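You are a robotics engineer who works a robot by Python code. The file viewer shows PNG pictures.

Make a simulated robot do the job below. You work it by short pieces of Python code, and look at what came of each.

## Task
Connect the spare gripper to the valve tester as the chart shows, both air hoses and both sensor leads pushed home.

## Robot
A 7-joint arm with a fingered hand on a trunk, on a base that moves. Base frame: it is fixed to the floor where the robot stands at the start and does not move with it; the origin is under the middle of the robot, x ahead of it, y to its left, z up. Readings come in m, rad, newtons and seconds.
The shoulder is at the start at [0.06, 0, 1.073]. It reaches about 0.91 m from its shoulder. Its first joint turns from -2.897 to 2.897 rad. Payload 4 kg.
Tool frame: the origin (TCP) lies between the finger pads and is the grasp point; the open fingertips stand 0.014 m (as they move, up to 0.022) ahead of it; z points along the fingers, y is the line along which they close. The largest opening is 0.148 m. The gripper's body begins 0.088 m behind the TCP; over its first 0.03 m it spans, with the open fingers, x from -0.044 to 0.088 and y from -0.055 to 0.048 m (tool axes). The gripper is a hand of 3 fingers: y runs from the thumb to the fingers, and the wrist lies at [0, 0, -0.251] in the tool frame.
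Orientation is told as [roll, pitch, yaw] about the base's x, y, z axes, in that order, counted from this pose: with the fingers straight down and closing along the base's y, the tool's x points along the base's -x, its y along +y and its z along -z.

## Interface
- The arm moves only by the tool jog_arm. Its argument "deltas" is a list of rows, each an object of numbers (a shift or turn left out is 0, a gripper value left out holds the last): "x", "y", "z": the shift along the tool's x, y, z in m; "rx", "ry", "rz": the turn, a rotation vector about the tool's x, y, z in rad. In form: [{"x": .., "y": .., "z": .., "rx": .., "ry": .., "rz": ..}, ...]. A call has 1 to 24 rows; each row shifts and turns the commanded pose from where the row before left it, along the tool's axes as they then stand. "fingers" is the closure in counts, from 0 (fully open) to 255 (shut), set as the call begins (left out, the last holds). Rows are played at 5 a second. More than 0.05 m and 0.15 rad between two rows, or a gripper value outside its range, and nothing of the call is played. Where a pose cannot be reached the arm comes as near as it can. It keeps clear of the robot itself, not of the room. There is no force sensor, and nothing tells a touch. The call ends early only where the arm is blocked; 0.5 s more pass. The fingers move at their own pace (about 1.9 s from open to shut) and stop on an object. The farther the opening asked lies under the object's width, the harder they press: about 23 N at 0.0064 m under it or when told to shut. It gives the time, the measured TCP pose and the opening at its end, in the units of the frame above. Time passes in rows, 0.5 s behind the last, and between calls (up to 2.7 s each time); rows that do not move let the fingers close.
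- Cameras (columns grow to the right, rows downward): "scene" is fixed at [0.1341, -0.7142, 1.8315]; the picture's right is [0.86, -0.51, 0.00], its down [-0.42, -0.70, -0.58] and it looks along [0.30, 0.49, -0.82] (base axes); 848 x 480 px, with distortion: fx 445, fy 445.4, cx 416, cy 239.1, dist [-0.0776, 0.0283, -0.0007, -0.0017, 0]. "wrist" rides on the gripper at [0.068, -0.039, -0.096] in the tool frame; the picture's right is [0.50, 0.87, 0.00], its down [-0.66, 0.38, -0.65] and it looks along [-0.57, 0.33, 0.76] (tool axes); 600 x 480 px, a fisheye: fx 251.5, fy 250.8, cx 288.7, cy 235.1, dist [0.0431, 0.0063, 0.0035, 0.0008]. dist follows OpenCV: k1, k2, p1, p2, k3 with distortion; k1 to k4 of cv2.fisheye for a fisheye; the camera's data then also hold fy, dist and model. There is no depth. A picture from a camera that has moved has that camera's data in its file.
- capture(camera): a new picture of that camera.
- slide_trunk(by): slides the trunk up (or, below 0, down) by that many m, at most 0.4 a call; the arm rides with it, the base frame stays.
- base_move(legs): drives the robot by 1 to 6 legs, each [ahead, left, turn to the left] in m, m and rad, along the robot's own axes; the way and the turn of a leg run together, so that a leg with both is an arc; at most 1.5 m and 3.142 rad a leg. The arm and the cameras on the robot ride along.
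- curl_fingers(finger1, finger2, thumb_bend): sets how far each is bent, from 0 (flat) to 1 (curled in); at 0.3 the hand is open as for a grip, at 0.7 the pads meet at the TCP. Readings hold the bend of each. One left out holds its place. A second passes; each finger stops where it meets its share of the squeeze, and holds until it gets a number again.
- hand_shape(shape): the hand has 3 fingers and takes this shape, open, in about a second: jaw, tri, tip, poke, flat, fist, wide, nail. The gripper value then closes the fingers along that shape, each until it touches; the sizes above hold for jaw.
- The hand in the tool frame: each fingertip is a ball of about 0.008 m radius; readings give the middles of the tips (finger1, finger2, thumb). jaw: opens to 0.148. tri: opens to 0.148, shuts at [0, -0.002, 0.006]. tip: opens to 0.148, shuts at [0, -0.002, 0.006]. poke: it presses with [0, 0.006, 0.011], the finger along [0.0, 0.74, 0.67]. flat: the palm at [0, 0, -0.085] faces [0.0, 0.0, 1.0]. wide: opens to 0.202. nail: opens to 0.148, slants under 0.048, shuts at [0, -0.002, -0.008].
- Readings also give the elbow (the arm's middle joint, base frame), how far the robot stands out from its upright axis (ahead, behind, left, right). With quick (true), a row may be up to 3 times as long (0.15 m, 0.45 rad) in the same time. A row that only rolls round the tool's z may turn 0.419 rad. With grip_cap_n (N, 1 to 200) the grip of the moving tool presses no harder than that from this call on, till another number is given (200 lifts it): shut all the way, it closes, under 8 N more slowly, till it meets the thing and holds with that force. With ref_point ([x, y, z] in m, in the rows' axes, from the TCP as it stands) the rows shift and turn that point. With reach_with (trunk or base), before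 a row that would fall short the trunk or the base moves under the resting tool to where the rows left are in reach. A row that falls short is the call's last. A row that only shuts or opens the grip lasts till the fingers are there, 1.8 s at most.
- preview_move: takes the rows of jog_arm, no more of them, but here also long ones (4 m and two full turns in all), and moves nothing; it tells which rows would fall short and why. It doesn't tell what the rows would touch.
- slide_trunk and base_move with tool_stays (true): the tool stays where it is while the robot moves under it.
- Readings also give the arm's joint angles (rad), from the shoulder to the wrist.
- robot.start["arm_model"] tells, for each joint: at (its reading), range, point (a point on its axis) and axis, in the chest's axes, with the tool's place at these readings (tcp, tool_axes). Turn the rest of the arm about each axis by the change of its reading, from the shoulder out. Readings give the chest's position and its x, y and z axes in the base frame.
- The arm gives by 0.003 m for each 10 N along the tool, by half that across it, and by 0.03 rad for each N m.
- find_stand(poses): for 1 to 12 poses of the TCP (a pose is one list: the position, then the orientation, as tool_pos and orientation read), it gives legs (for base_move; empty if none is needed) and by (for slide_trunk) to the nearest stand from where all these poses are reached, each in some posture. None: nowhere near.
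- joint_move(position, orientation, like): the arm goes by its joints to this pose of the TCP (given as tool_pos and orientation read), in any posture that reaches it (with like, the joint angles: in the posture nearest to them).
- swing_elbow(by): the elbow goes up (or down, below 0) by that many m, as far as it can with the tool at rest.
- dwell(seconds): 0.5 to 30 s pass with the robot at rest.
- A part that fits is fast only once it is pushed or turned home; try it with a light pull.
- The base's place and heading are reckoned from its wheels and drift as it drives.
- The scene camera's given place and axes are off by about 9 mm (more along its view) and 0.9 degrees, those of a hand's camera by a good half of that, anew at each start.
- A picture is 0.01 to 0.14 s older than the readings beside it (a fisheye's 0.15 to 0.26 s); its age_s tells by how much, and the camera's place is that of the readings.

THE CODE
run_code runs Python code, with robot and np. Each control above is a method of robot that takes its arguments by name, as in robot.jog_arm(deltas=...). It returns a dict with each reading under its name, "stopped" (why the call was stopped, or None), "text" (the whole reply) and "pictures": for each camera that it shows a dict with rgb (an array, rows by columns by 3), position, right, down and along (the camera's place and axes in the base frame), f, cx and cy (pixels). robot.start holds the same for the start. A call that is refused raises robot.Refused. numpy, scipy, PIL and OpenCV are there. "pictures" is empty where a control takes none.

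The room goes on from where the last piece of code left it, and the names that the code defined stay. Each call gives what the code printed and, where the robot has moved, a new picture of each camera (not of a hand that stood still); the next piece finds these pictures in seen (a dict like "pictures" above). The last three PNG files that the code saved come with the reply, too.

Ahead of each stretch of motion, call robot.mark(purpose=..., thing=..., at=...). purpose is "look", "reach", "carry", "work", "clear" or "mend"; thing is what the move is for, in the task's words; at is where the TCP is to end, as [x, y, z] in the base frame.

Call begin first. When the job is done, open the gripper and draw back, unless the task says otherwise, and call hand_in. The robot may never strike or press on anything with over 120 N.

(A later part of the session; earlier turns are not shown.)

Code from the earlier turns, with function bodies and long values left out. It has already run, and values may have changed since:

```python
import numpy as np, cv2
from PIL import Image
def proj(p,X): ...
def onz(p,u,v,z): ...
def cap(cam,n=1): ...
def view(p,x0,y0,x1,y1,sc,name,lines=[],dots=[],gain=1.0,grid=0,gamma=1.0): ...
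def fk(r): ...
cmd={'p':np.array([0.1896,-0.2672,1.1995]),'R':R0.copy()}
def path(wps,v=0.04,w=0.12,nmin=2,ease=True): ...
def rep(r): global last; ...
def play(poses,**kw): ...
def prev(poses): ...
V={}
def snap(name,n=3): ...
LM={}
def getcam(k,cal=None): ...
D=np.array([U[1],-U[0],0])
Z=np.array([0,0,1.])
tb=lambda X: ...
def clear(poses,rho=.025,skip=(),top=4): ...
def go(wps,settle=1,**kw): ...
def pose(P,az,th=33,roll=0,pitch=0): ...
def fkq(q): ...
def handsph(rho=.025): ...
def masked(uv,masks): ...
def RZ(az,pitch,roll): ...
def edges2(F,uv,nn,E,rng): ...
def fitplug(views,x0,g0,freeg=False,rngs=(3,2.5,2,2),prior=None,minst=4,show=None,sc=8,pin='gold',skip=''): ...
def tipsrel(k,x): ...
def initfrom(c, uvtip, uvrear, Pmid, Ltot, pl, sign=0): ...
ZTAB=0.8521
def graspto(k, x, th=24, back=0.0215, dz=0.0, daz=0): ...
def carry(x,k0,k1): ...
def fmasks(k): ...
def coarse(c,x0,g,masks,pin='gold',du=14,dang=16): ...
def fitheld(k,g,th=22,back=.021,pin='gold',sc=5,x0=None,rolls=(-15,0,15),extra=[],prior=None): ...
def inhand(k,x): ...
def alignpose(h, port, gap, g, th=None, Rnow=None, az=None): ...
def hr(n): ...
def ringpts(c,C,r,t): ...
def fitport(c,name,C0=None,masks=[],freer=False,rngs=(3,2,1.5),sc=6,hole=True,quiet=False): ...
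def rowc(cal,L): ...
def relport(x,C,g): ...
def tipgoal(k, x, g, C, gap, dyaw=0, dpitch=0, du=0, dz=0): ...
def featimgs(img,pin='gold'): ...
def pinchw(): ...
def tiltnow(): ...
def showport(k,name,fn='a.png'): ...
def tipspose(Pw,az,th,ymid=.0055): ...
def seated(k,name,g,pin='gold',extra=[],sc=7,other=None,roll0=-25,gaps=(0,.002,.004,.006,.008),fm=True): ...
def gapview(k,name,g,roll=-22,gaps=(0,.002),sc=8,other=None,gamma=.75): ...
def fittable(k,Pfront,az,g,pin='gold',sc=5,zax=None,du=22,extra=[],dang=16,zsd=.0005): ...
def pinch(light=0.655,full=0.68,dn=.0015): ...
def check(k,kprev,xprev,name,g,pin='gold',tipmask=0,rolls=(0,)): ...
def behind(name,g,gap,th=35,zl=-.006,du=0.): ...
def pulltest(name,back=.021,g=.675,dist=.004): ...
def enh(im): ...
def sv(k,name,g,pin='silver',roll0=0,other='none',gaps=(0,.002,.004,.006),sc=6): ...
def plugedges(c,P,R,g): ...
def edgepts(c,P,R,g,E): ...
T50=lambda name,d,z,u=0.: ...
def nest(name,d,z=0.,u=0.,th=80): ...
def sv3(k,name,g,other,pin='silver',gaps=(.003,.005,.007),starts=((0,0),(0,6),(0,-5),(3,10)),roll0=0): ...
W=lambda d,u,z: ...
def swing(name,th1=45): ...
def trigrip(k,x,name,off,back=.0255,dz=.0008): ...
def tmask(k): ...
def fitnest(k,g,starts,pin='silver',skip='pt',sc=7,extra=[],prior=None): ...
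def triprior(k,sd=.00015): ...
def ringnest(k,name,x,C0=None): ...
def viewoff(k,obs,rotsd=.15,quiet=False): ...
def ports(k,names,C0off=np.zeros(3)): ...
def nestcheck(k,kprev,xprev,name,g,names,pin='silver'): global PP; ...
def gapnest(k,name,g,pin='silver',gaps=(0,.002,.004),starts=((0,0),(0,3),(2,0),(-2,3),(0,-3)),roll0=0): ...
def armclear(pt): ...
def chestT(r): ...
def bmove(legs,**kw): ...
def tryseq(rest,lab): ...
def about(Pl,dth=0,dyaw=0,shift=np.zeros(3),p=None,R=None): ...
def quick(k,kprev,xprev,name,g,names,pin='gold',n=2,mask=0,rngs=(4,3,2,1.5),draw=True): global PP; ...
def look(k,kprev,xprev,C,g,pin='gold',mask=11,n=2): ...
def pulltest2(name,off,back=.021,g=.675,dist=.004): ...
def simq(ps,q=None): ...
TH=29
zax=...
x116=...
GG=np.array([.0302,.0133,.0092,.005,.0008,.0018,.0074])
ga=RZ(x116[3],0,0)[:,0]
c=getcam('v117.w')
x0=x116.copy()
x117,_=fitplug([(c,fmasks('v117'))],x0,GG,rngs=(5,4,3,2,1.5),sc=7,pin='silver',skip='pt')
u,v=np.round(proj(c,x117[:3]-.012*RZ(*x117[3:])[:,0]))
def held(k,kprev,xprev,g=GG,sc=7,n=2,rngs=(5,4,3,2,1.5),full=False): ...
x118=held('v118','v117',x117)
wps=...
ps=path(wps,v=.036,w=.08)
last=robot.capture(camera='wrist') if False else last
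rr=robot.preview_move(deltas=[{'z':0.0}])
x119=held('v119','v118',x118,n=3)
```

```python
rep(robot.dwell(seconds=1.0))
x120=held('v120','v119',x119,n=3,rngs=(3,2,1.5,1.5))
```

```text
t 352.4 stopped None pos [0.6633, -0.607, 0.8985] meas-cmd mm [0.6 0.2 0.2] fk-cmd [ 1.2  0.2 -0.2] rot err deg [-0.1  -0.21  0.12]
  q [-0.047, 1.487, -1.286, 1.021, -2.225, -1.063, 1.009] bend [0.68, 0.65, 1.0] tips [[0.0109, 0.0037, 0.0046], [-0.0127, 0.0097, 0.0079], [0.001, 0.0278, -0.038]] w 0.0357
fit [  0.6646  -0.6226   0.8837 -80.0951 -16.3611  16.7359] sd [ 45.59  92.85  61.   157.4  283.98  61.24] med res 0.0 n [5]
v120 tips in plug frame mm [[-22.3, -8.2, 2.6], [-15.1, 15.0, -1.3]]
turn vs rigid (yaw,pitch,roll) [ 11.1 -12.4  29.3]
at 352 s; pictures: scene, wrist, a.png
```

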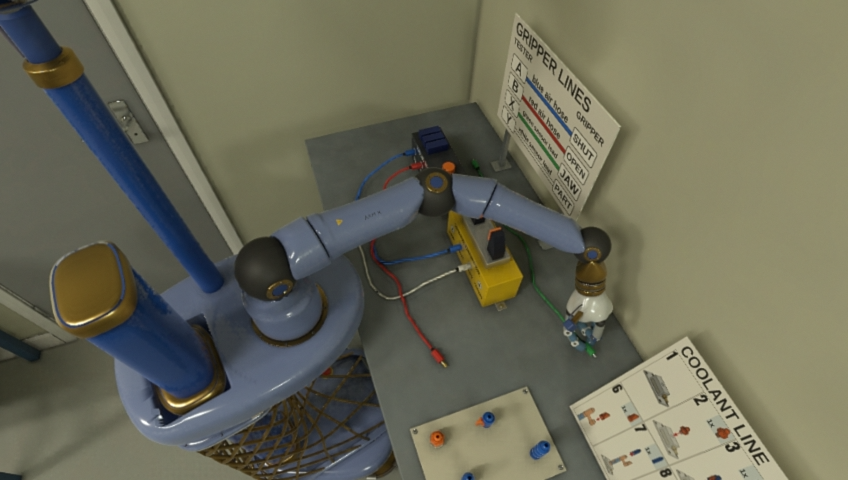

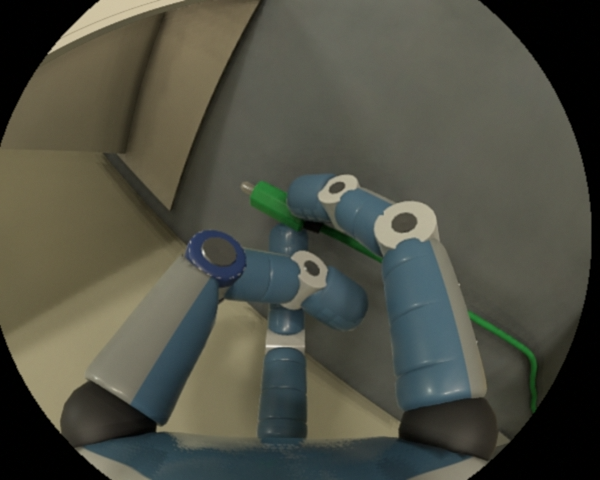

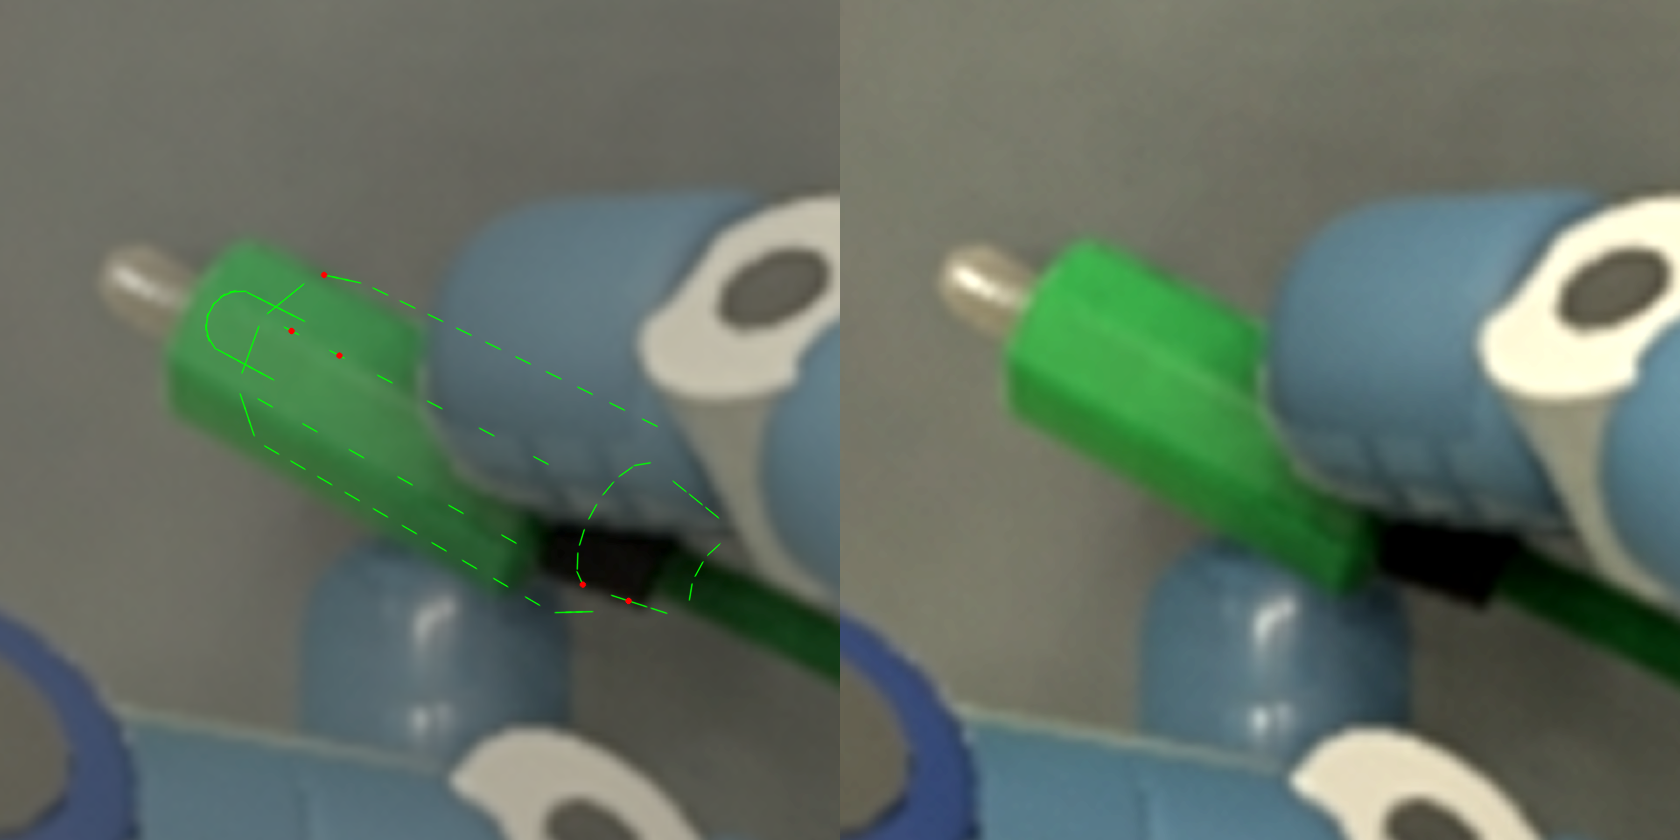

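```python
c=getcam('v120.w');ims=[]
for ro in(-25,-35,-15):
    x0=x119.copy();x0[3]=-88;x0[4]=-2;x0[5]=ro;x0=coarse(c,x0,GG,fmasks('v120'),'silver');x0[5]=ro
    xf,_=fitplug([(c,fmasks('v120'))],x0,GG,rngs=(4,3,2,1.5),sc=5,pin='silver',skip='pt');tipsrel('v120',xf);ims.append(fitplug.im)
    p,R=V['v120']['tp'];T=p+np.array(V['v120']['r']['fingertips'])@R.T;Tp=(T[:2]-xf[:3])@RZ(xf[3],xf[4],0);d_=(Tp[1]-Tp[0])[1:];print('  pinch line off axis mm',round(float((d_[0]*Tp[0,2]-d_[1]*Tp[0,1])/np.linalg.norm(d_))*1e3,1))
Image.fromarray(np.hstack(ims)).save('a.png')
```

```text
fit [  0.6631  -0.6274   0.8885 -85.957   -4.7363 -23.2339] sd [0.37 0.54 0.71 1.33 2.07 1.08] med res 0.12 n [38]
v120 tips in plug frame mm [[-24.6, -8.5, 1.8], [-20.8, 15.2, -3.6]]
  pinch line off axis mm -0.1
fit [  0.6631  -0.6274   0.8886 -85.9545  -4.7438 -23.1664] sd [0.37 0.54 0.72 1.33 2.08 1.07] med res 0.12 n [38]
v120 tips in plug frame mm [[-24.6, -8.4, 1.7], [-20.8, 15.3, -3.7]]
  pinch line off axis mm -0.2
fit [  0.6632  -0.6275   0.8885 -86.0321  -4.6192 -23.2394] sd [0.37 0.55 0.72 1.35 2.1  1.09] med res 0.11 n [38]
v120 tips in plug frame mm [[-24.7, -8.5, 1.9], [-20.9, 15.2, -3.5]]
  pinch line off axis mm -0.0
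at 352 s; pictures: a.png
```

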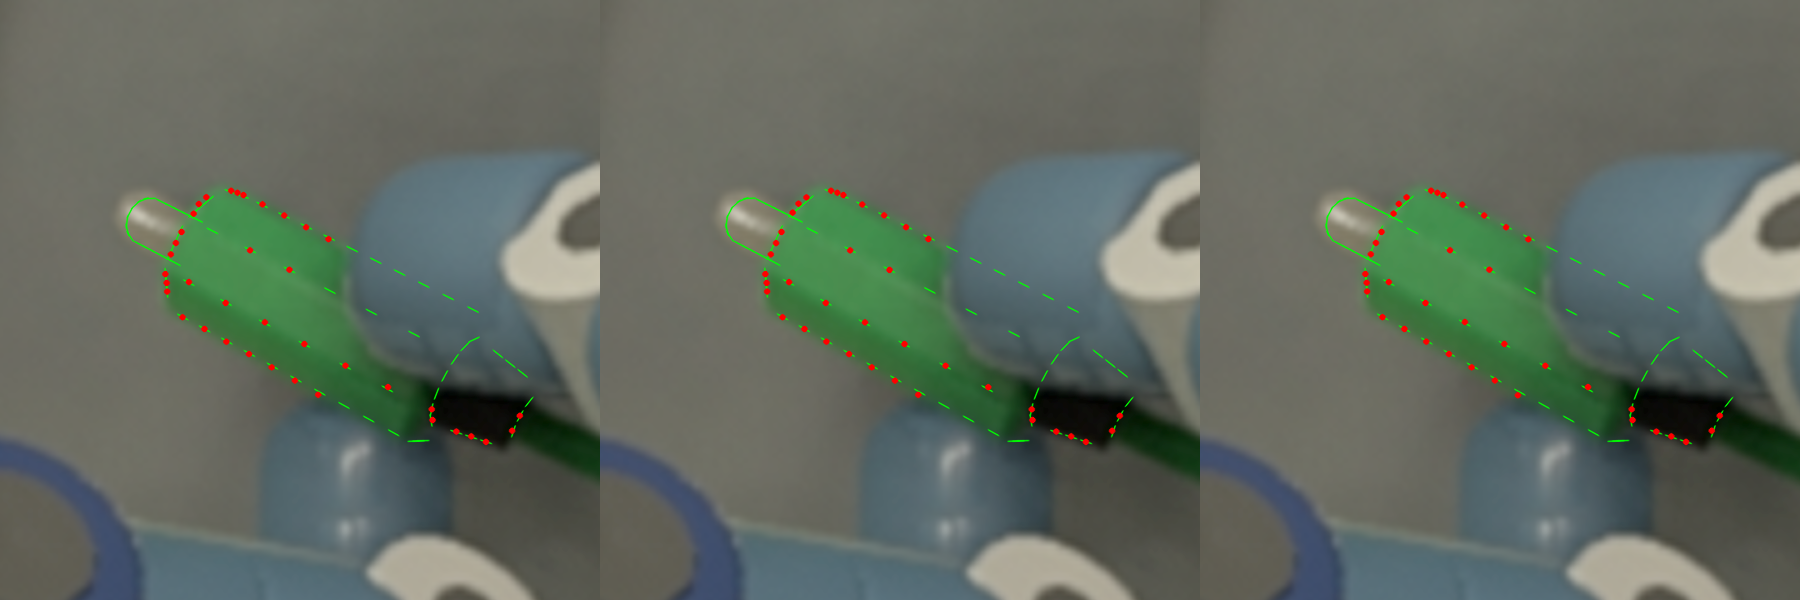

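```python
robot.mark(purpose='mend',thing='green sensor lead plug',at=list(map(float,cmd['p']-.026*Z)))
go([(cmd['p']-.0265*Z,None)],v=.008,settle=1)
rep(robot.curl_fingers(finger1=.63,finger2=.63))
rep(robot.dwell(seconds=.5))
w,sc=snap('v121');c=getcam('v121.w');x0=xf.copy();x0[2]=zax;x0[4]=0;x0[5]=0;x0=coarse(c,x0,GG,fmasks('v121'),'silver')
Rx=RZ(*x0[3:]);A=onz(c,*proj(c,x0[:3]),zax);B=onz(c,*proj(c,x0[:3]-.03*Rx[:,0]),zax);x0=np.array([*A,np.degrees(np.arctan2(*(A-B)[1::-1])),0,0])
def ontable(k,x0,g=GG,z=ZTAB+.0068,pin='silver',skip='pt'):
    c=getcam(k+'.w')
    x,_=fitplug([(c,fmasks(k))],x0,g,rngs=(4,3,2,1.5),sc=7,pin=pin,skip=skip,prior=lambda x:[(x[2]-z)/.0005]*20+[(x[4]-.5)/.4]*4+[x[5]/8]);tipsrel(k,x);print(tb(x[:3]).round(4))
    u,v=np.round(proj(c,x[:3]-.012*RZ(*x[3:])[:,0]));Image.fromarray(np.hstack([fitplug.im,enh(view(c,u-60,v-60,u+60,v+60,7,None))])).save('a.png');return x
x121=ontable('v121',x0)
```

```text
t 353.9 stopped None pos [0.6642, -0.6045, 0.872] meas-cmd mm [1.5 2.7 0.2] fk-cmd [1.8 2.9 0.3] rot err deg [-0.1  -0.21  0.12]
  q [-0.044, 1.529, -1.271, 1.007, -2.21, -1.037, 1.03] bend [0.69, 0.65, 1.0] tips [[0.0109, 0.0037, 0.0046], [-0.0127, 0.0097, 0.0079], [0.001, 0.0278, -0.038]] w 0.0356
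t 355.2 stopped None pos [0.6642, -0.6045, 0.8721] meas-cmd mm [1.5 2.7 0.3] fk-cmd [1.8 2.9 0.2] rot err deg [-0.1  -0.21  0.12]
  q [-0.044, 1.529, -1.271, 1.007, -2.21, -1.037, 1.03] bend [0.63, 0.66, 1.0] tips [[0.0182, 0.0086, 0.0045], [-0.0108, 0.0093, 0.0078], [-0.0002, 0.0284, -0.0386]] w 0.0357
t 355.8 stopped None pos [0.6642, -0.6045, 0.8722] meas-cmd mm [1.5 2.7 0.4] fk-cmd [1.8 2.9 0.3] rot err deg [-0.1  -0.21  0.12]
  q [-0.044, 1.529, -1.271, 1.007, -2.21, -1.037, 1.03] bend [0.63, 0.63, 1.0] tips [[0.0195, 0.0106, 0.0047], [-0.0175, 0.0112, 0.0052], [-0.0005, 0.0288, -0.0389]] w 0.0357
fit [  0.6593  -0.624    0.8588 -94.805    0.4988  -2.9686] sd [0.12 0.08 0.13 0.39 0.23 0.68] med res 0.11 n [48]
v121 tips in plug frame mm [[-29.6, -14.8, 4.3], [-24.7, 21.8, 3.6]]
[ 0.1713 -0.2338  0.0061]
at 356 s; pictures: scene, wrist, a.png
```

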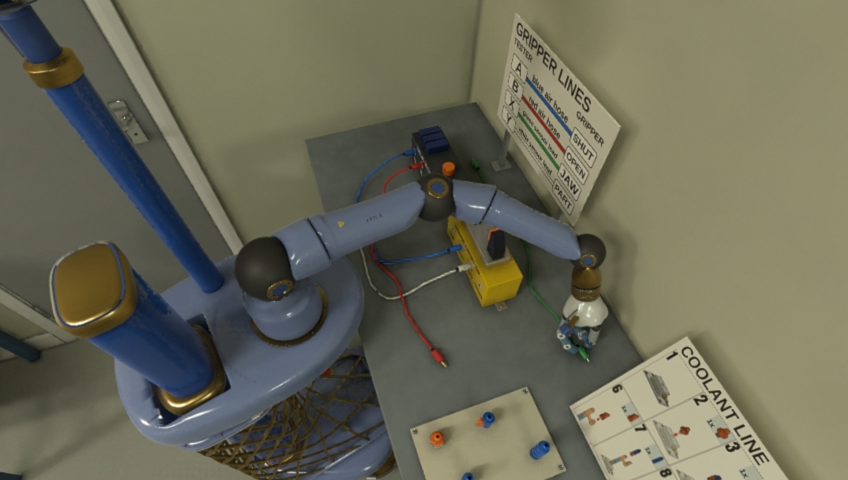

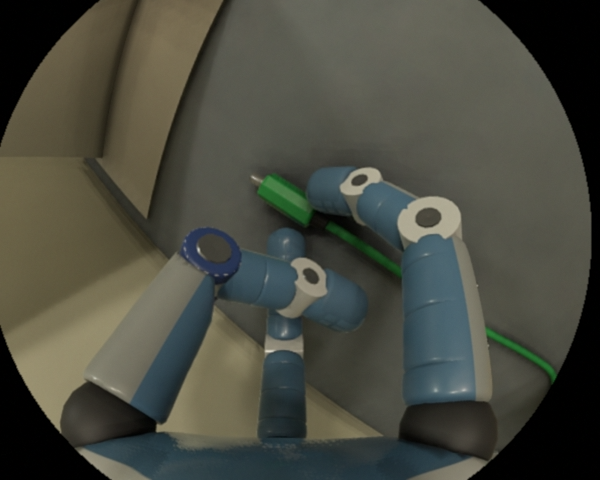

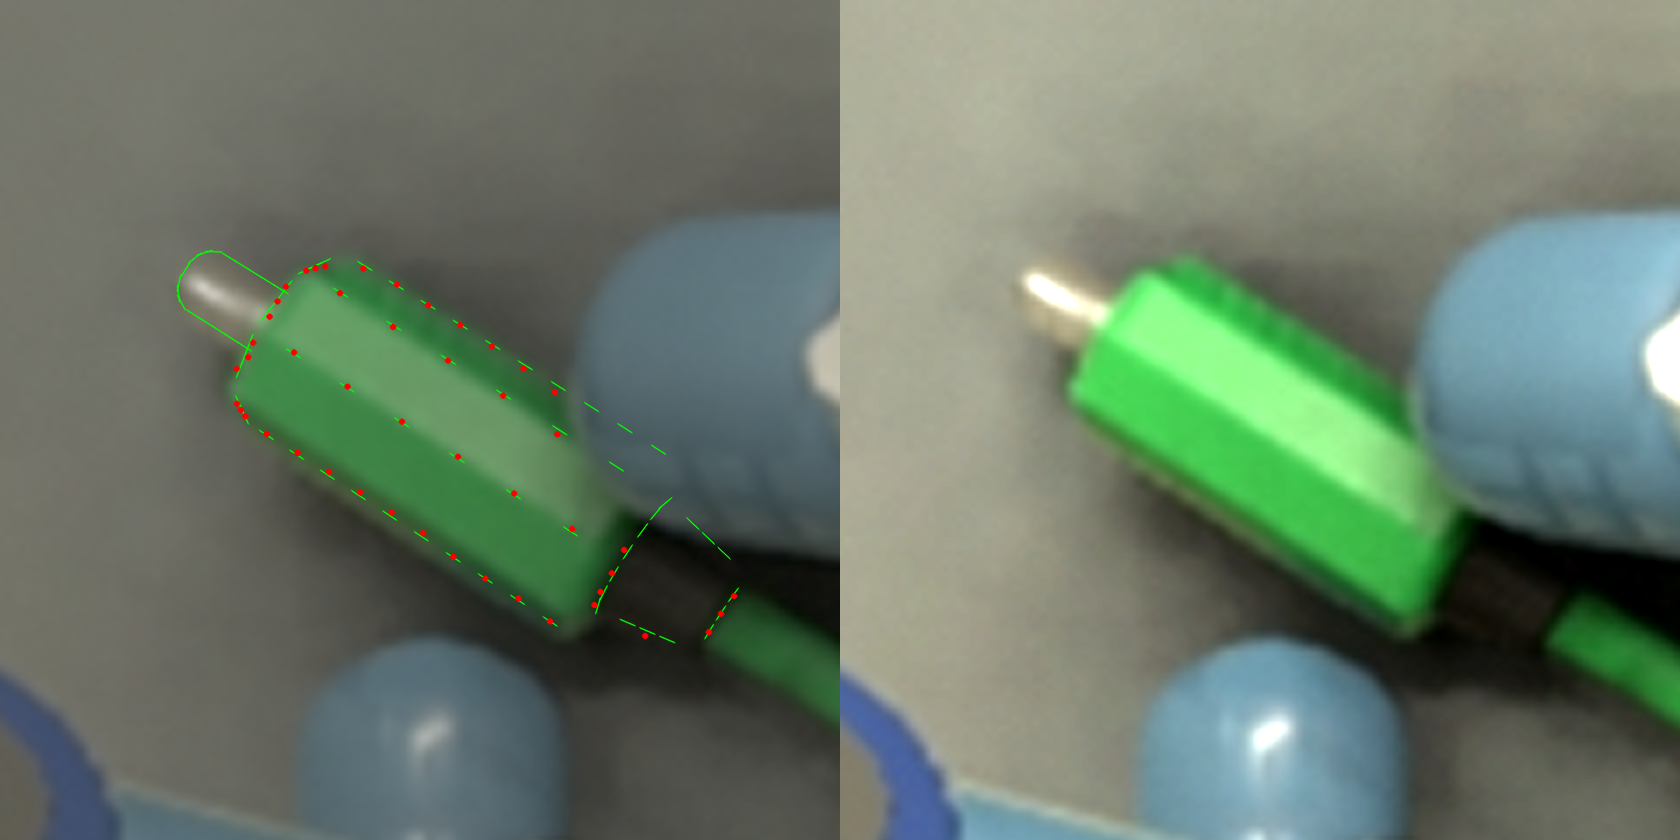

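```python
tg=graspto('v121',x121,TH,back=.0245,dz=.003,daz=-1)
go([tg],v=.004,w=.05,settle=1)
rep(robot.curl_fingers(finger1=.65,finger2=.65))
w,sc=snap('v122',2);x122=ontable('v122',x121)
```

```text
t 357.1 stopped None pos [0.6607, -0.6064, 0.8719] meas-cmd mm [ 0.8  1.2 -0.1] fk-cmd [1.4 1.4 0.1] rot err deg [-0.08 -0.28  0.13]
  q [-0.079, 1.489, -1.229, 1.126, -2.182, -0.927, 0.845] bend [0.63, 0.63, 1.0] tips [[0.0195, 0.0106, 0.0047], [-0.0175, 0.0112, 0.0052], [-0.0005, 0.0288, -0.0389]] w 0.0357
t 358.0 stopped None pos [0.6606, -0.6064, 0.872] meas-cmd mm [0.7 1.2 0. ] fk-cmd [1.4 1.1 0.6] rot err deg [-0.08 -0.28  0.02]
  q [-0.079, 1.489, -1.23, 1.126, -2.182, -0.927, 0.846] bend [0.65, 0.65, 1.0] tips [[0.0151, 0.0082, 0.0051], [-0.0144, 0.0081, 0.006], [-0.0003, 0.028, -0.039]] w 0.0356
fit [  0.6587  -0.6254   0.8589 -94.5358   0.4695  -1.083 ] sd [0.11 0.06 0.12 0.37 0.23 0.65] med res 0.07 n [53]
v122 tips in plug frame mm [[-23.5, -14.6, 5.0], [-22.3, 14.9, 4.4]]
[ 0.171  -0.2352  0.0062]
at 358 s; pictures: scene, wrist, a.png
```

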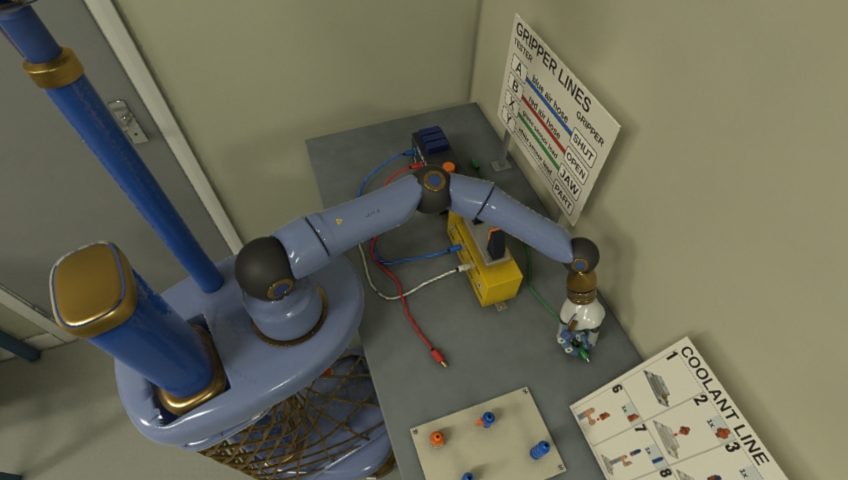

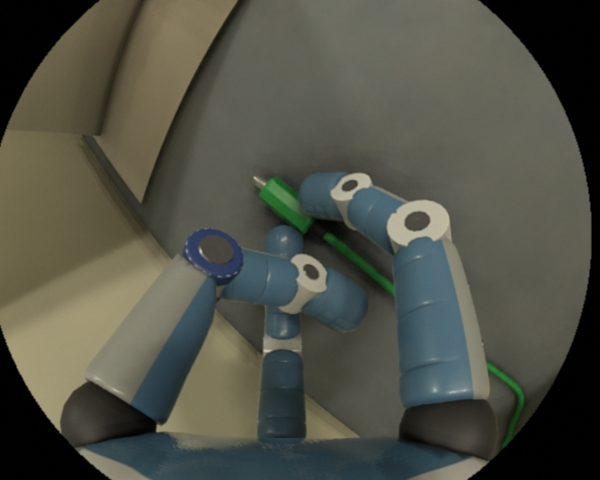

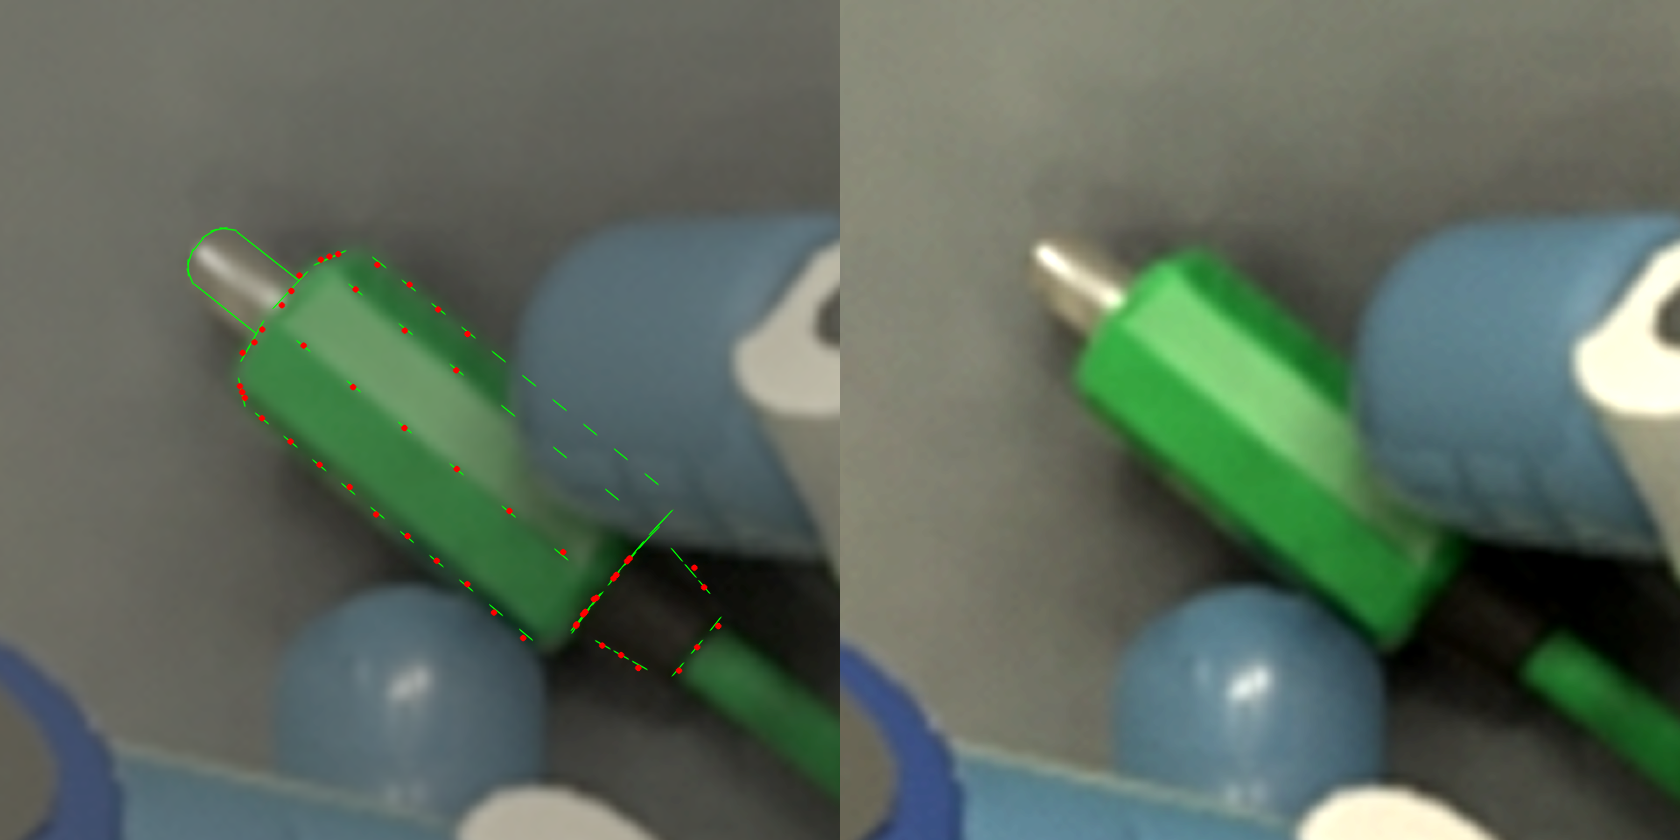

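```python
go([(cmd['p']-.0047*Z,None)],v=.003,settle=1)
rep(robot.curl_fingers(finger1=.677,finger2=.677))
robot.mark(purpose='carry',thing='green sensor lead plug to port X',at=list(map(float,LM['X']-.03*D)))
go([(cmd['p']+.03*Z,None)],v=.008,settle=3)
V['v123']={'w':cap('wrist',2),'s':V['v122']['s'],'r':{a:b for a,b in last.items() if a!='pictures'},'cp':cmd['p'].copy(),'cR':cmd['R'].copy()}
c=getcam('v123.w');x0=carry(x122,'v122','v123');x0[2]+=.002
x123=held('v123b','v123',x0)
```

```text
t 359.1 stopped None pos [0.6607, -0.6071, 0.869] meas-cmd mm [0.8 0.5 1.7] fk-cmd [1.5 0.8 2.2] rot err deg [-0.01 -0.23  0.02]
  q [-0.077, 1.496, -1.229, 1.122, -2.178, -0.923, 0.85] bend [0.65, 0.65, 1.0] tips [[0.014, 0.0087, 0.0066], [-0.0148, 0.0087, 0.0052], [-0.0003, 0.028, -0.039]] w 0.036
t 360.4 stopped None pos [0.6602, -0.609, 0.8691] meas-cmd mm [ 0.3 -1.4  1.8] fk-cmd [ 1.7 -0.3  2.4] rot err deg [-0.01 -0.23  0.02]
  q [-0.075, 1.496, -1.229, 1.119, -2.18, -0.923, 0.85] bend [0.66, 0.66, 1.0] tips [[0.0117, 0.0115, 0.005], [-0.0131, 0.0108, 0.0049], [-0.0003, 0.028, -0.039]] w 0.0338
t 362.3 stopped None pos [0.6608, -0.6075, 0.8972] meas-cmd mm [ 0.9  0.1 -0.1] fk-cmd [1.8 0.5 0.4] rot err deg [-0.07 -0.17  0.08]
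  q [-0.086, 1.45, -1.25, 1.138, -2.196, -0.956, 0.829] bend [0.65, 0.64, 1.0] tips [[0.0124, 0.0133, 0.0046], [-0.0135, 0.0153, 0.0048], [0.0001, 0.028, -0.0376]] w 0.0325
fit [  0.66    -0.627    0.8825 -95.1711  -2.6951  -2.1023] sd [1.37 0.53 2.14 5.95 9.61 0.79] med res 0.17 n [25]
v123b tips in plug frame mm [[-29.4, -13.2, 3.1], [-30.7, 12.7, 1.9]]
turn vs rigid (yaw,pitch,roll) [-0.7 -3.2 -1. ]
at 362 s; pictures: scene, wrist, a.png
```

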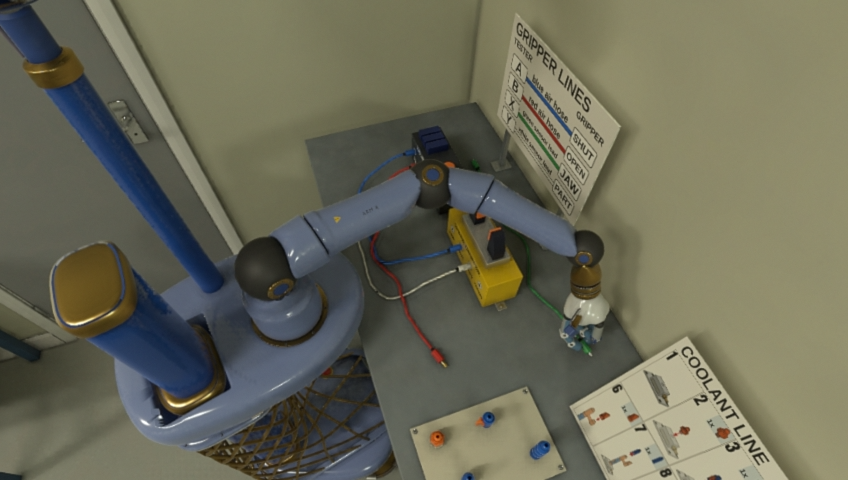

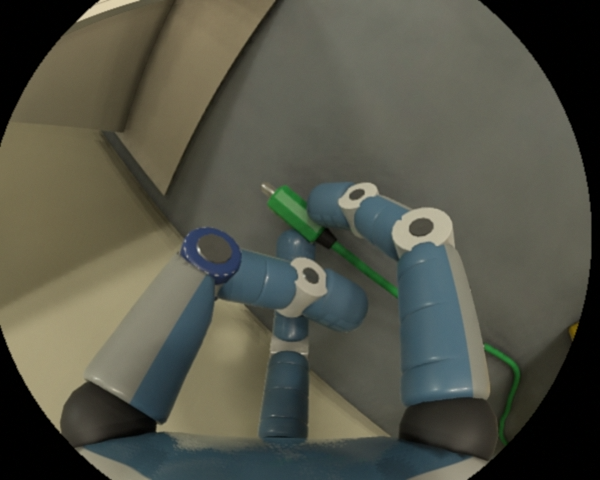

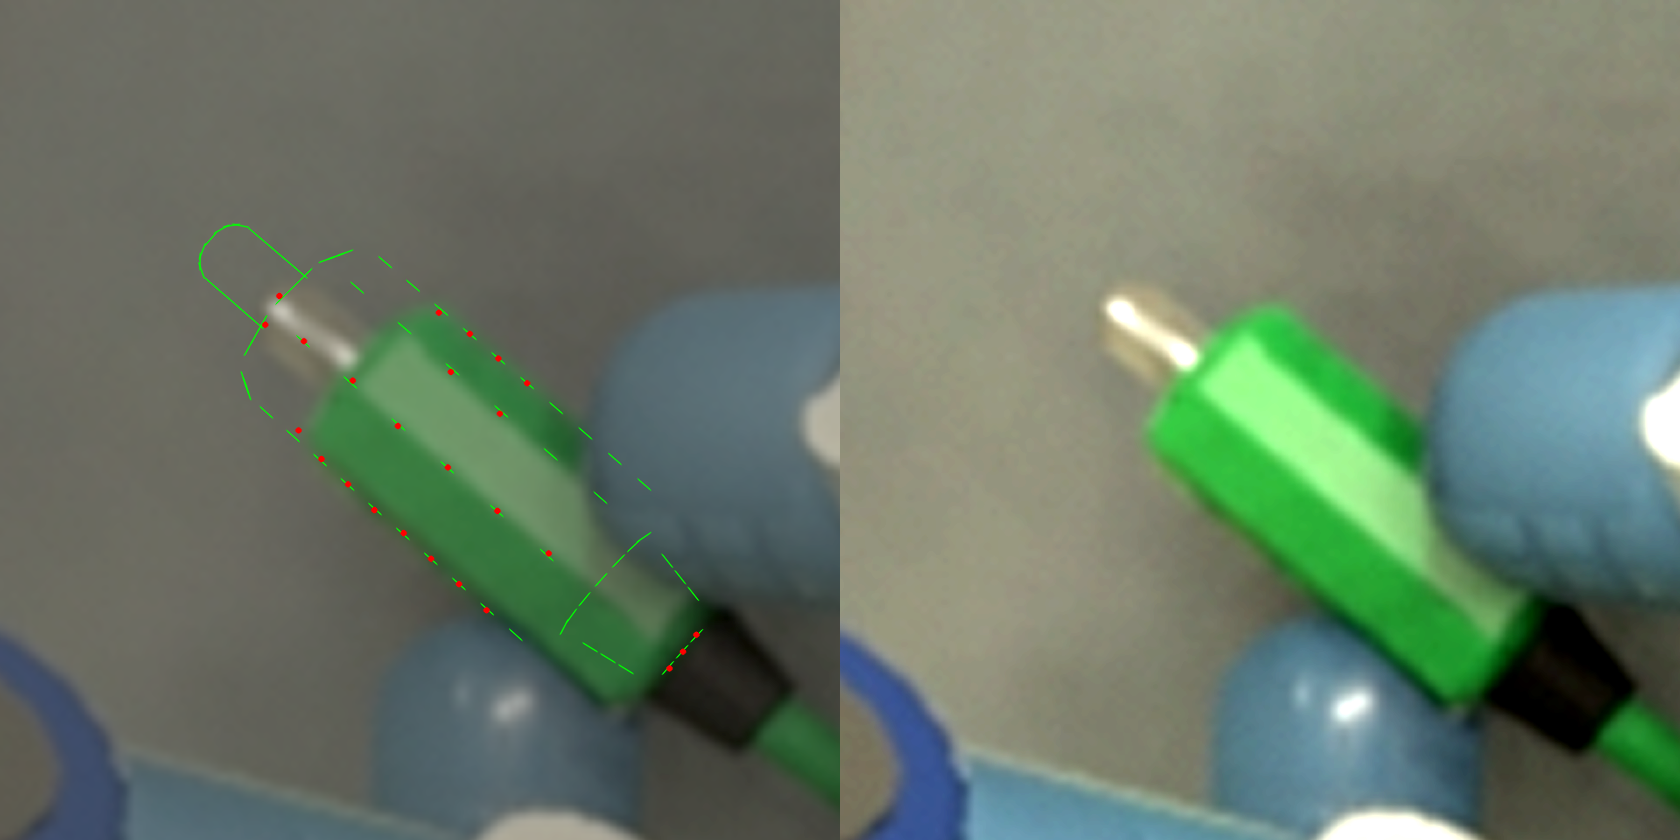

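```python
x0=x123.copy();x0[:3]-=.0075*RZ(*x0[3:])[:,0];x0[4]=0
x123=held('v123c','v123b',x0,n=3)
```

```text
fit [  0.6602  -0.6196   0.8838 -94.9514  -1.7039  -2.4012] sd [0.17 0.11 0.27 0.7  1.08 0.72] med res 0.1 n [51]
v123c tips in plug frame mm [[-21.9, -12.7, 2.4], [-23.2, 13.3, 1.3]]
turn vs rigid (yaw,pitch,roll) [ 0.2 -1.7 -0.3]
at 362 s; pictures: a.png
```

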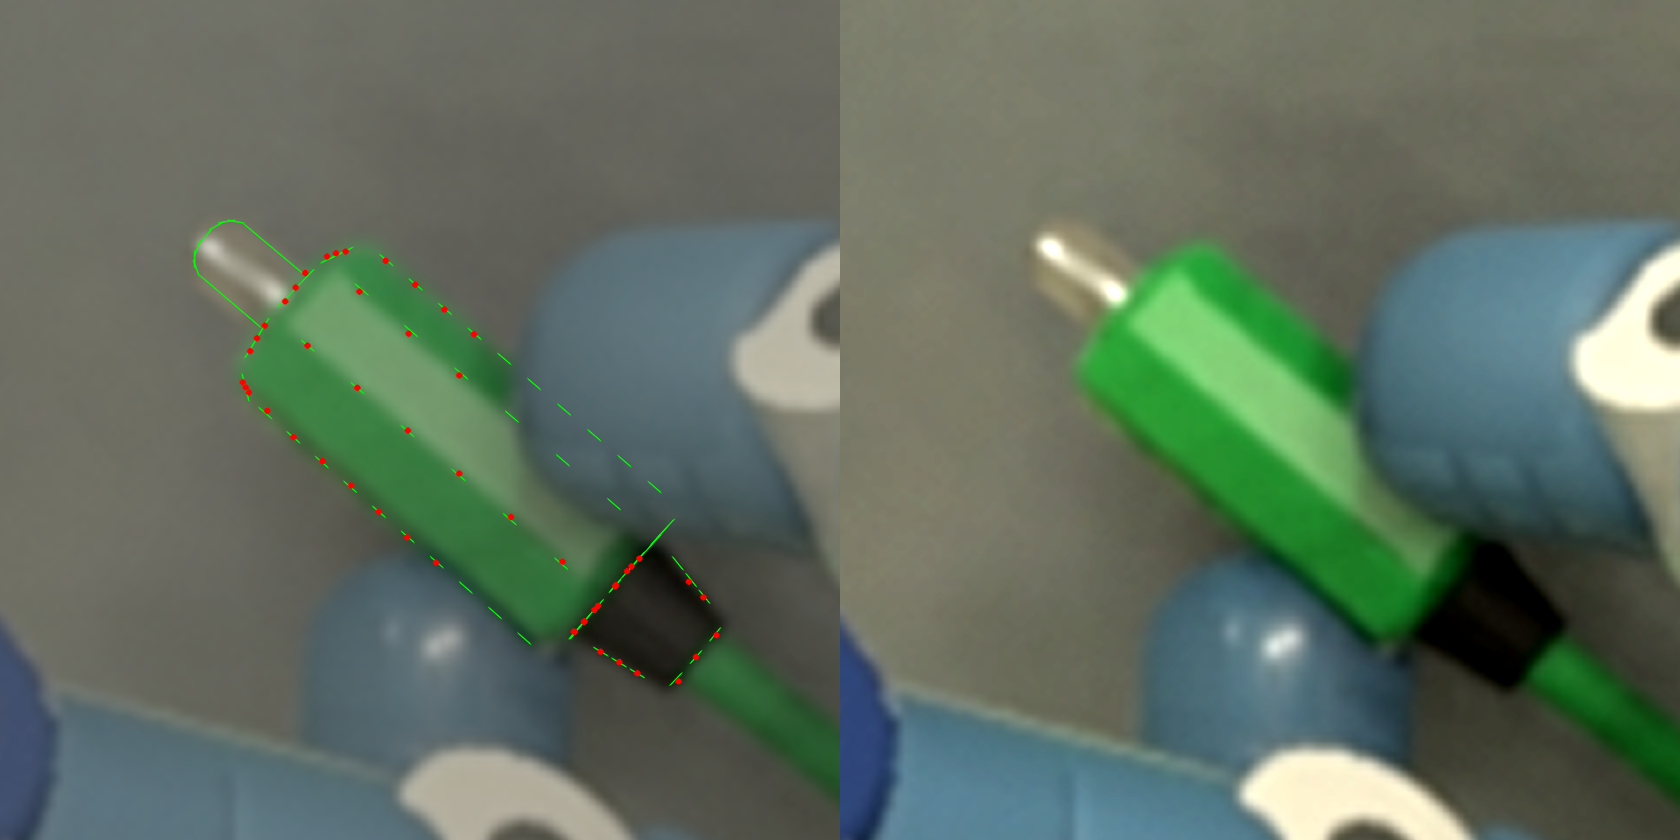

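```python
wps=[pose(W(.165,-.205,.14),-92,35),pose(W(.15,-.185,.36),-78,46)]
ps=path(wps,v=.036,w=.08);print(len(ps));r=play(ps+[ps[-1]]*1)
x124=held('v124','v123c',x123,n=1)
```

```text
12
t 365.4 stopped None pos [0.6496, -0.5739, 1.2235] meas-cmd mm [-0.1 -0.3  0.2] fk-cmd [-0.3  0.4  0.9] rot err deg [ 0.12 -0.03  0.15]
  q [-0.419, 0.993, -1.585, 1.356, -2.466, -0.962, 0.469] bend [0.65, 0.64, 1.0] tips [[0.0124, 0.0133, 0.0046], [-0.0135, 0.0153, 0.0048], [0.0002, 0.0286, -0.0395]] w 0.0324
fit [  0.6539  -0.5885   1.2147 -76.7353  18.4935  -2.0476] sd [0.23 0.09 0.31 0.75 1.06 0.78] med res 0.2 n [48]
v124 tips in plug frame mm [[-21.9, -13.1, 3.3], [-23.1, 12.8, 2.1]]
turn vs rigid (yaw,pitch,roll) [0.4 3.4 0.6]
at 365 s; pictures: scene, wrist, a.png
```

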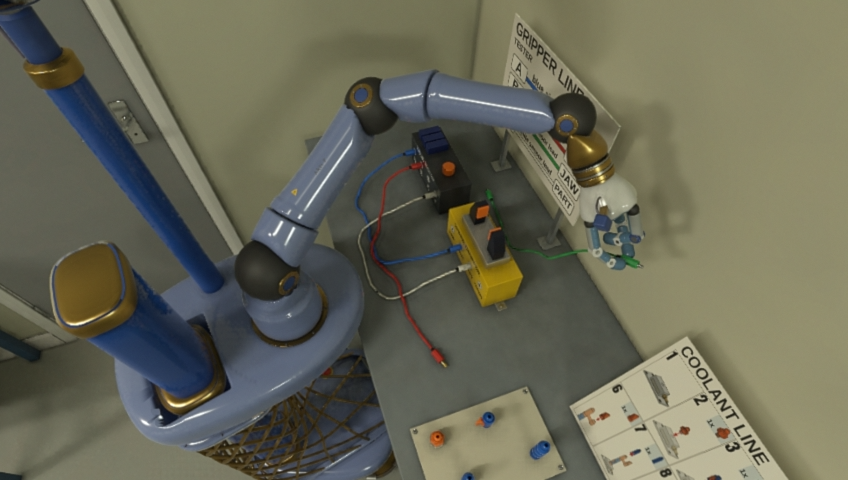

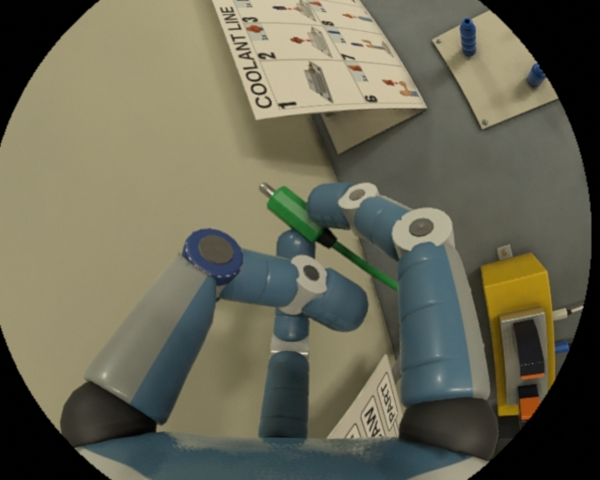

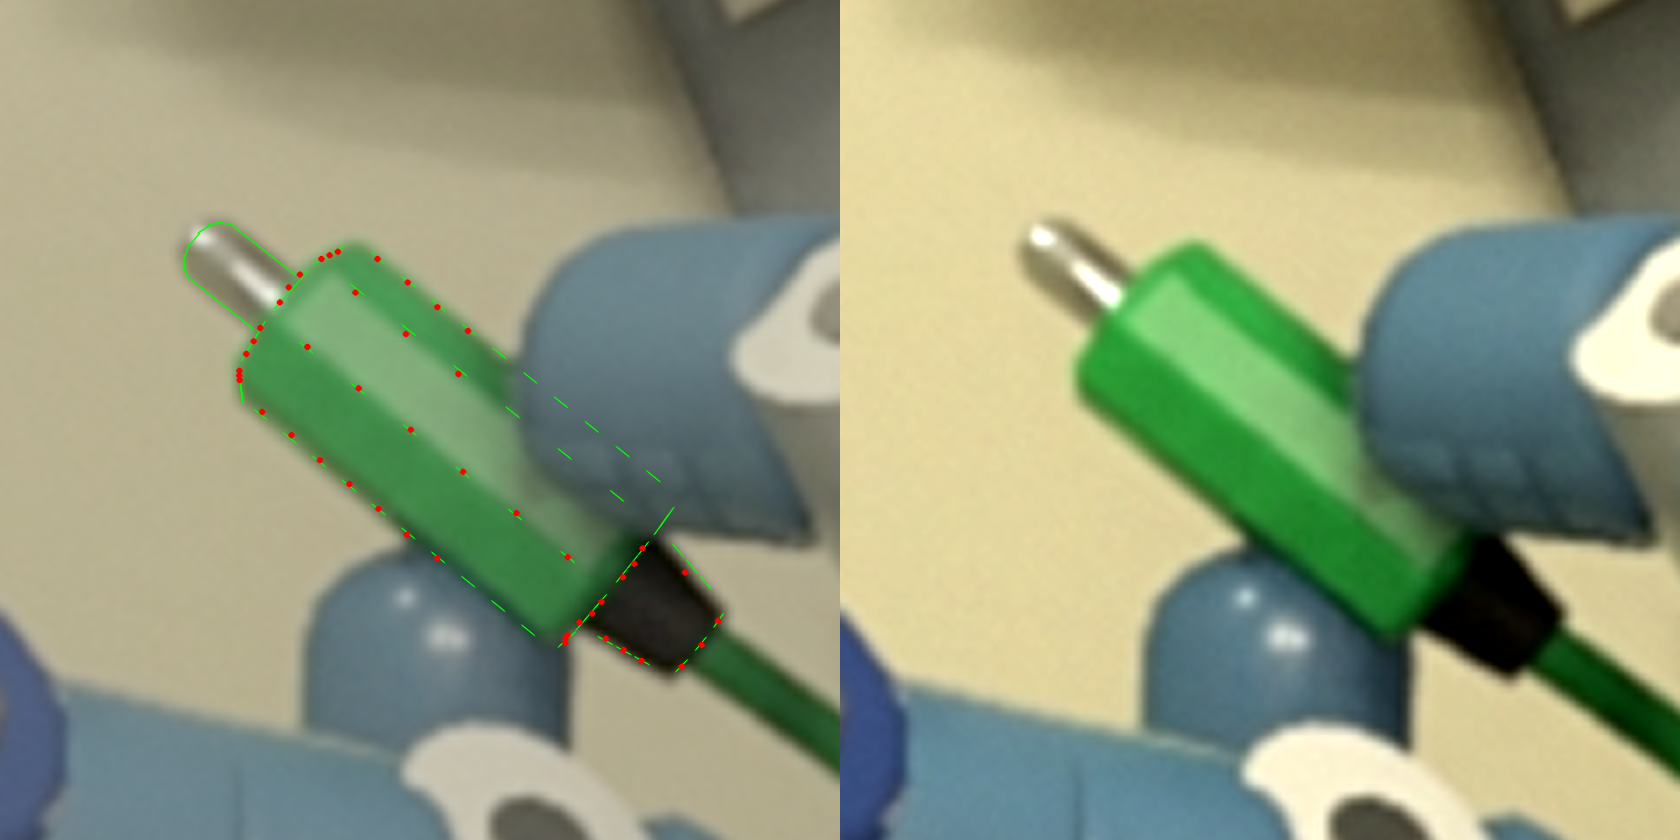

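```python
wps=[pose(W(.135,-.175,.53),-66,50),pose(W(.11,-.18,.62),-60,52)]
ps=path(wps,v=.032,w=.08);p0,R0_=cmd['p'].copy(),cmd['R'].copy();cmd['p'],cmd['R']=ps[-1]
ps2=path([pose(W(.075,-.185,.672),-56,52)],v=.012,w=.05,ease=False);cmd['p'],cmd['R']=p0,R0_
ps=ps[:-1]+ps2;print(len(ps));pr=prev(ps)
if 'every row' in pr['text']:
    r=play(ps+[ps[-1]]*1);ims=[]
    for i in range(3):
        p_=robot.capture(camera='scene')['pictures']['scene'];ims.append(view(p_,440,200,600,400,2.5,None,grid=25,gamma=.8))
    Image.fromarray(np.hstack(ims)).save('b.png')
```

```text
16
every row is in reach
fingertips at the last pose, as now bent (base frame): [[0.564, -0.56, 1.522], [0.584, -0.545, 1.521], [0.549, -0.517, 1.538]]
t 369.3 stopped None pos [0.5751, -0.5566, 1.5339] meas-cmd mm [-1.5 -0.7 -1.5] fk-cmd [-1.7 -1.4  0.2] rot err deg [-0.    0.07  0.03]
  q [-0.119, 0.534, -1.611, 0.637, -2.428, -1.45, 0.077] bend [0.65, 0.64, 1.0] tips [[0.0124, 0.0133, 0.0046], [-0.0135, 0.0153, 0.0048], [0.0003, 0.0278, -0.0383]] w 0.0325
at 371 s; pictures: scene, wrist, b.png
```

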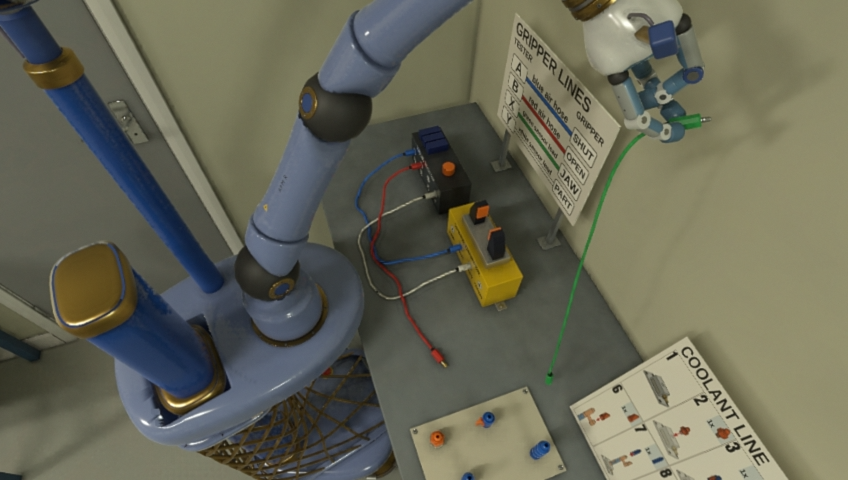

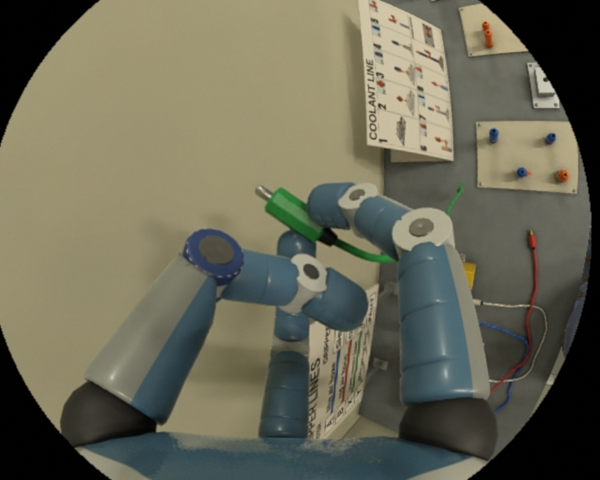

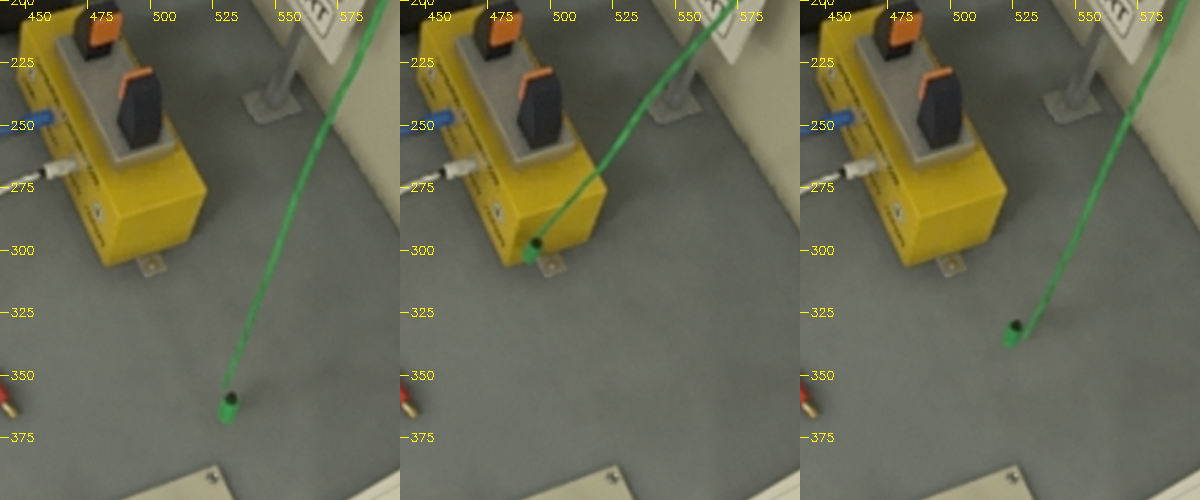

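```python
p0,R0_=cmd['p'].copy(),cmd['R'].copy()
ps=path([pose(W(.025,-.205,.645),-53,52),pose(W(.01,-.205,.62),-52,52)],v=.009,w=.05,ease=False);cmd['p'],cmd['R']=ps[-1]
ps2=path([pose(W(-.02,-.15,.57),-51,51),pose(W(-.07,-.03,.48),-48,48)],v=.03,w=.08);cmd['p'],cmd['R']=p0,R0_
ps=ps+ps2;print(len(ps));pr=prev(ps)
if 'every row' in pr['text']:
    r=play(ps+[ps[-1]]*1)
    x0=carry(x124,'v124','v124');x125=held('v125','v124',x124,n=1,full=True,rngs=(8,6,4,3,2,1.5));view(V['v125']['s'],300,100,640,440,3.2,'b.png',grid=25,gamma=.8)
```

```text
20
every row is in reach
fingertips at the last pose, as now bent (base frame): [[0.457, -0.378, 1.33], [0.475, -0.361, 1.329], [0.438, -0.339, 1.349]]
t 379.0 stopped None pos [0.4694, -0.3738, 1.3439] meas-cmd mm [-0.5 -0.6  0.6] fk-cmd [ 2.   0.3 -0.8] rot err deg [-0.01  0.07 -0.12]
  q [-1.358, 0.988, -2.499, 2.007, -2.314, -1.154, -0.325] bend [0.65, 0.64, 1.0] tips [[0.0124, 0.0133, 0.0046], [-0.0135, 0.0153, 0.0048], [0.0003, 0.0278, -0.0383]] w 0.0325
fit [  0.4827  -0.3826   1.3375 -43.5044  29.0253  -5.7224] sd [0.36 0.09 0.46 0.77 1.11 0.76] med res 0.14 n [45]
v125 tips in plug frame mm [[-22.2, -13.0, 3.6], [-22.3, 12.9, 1.8]]
turn vs rigid (yaw,pitch,roll) [ 3.3  8.4 -3.4]
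at 380 s; pictures: scene, wrist, a.png, b.png
```

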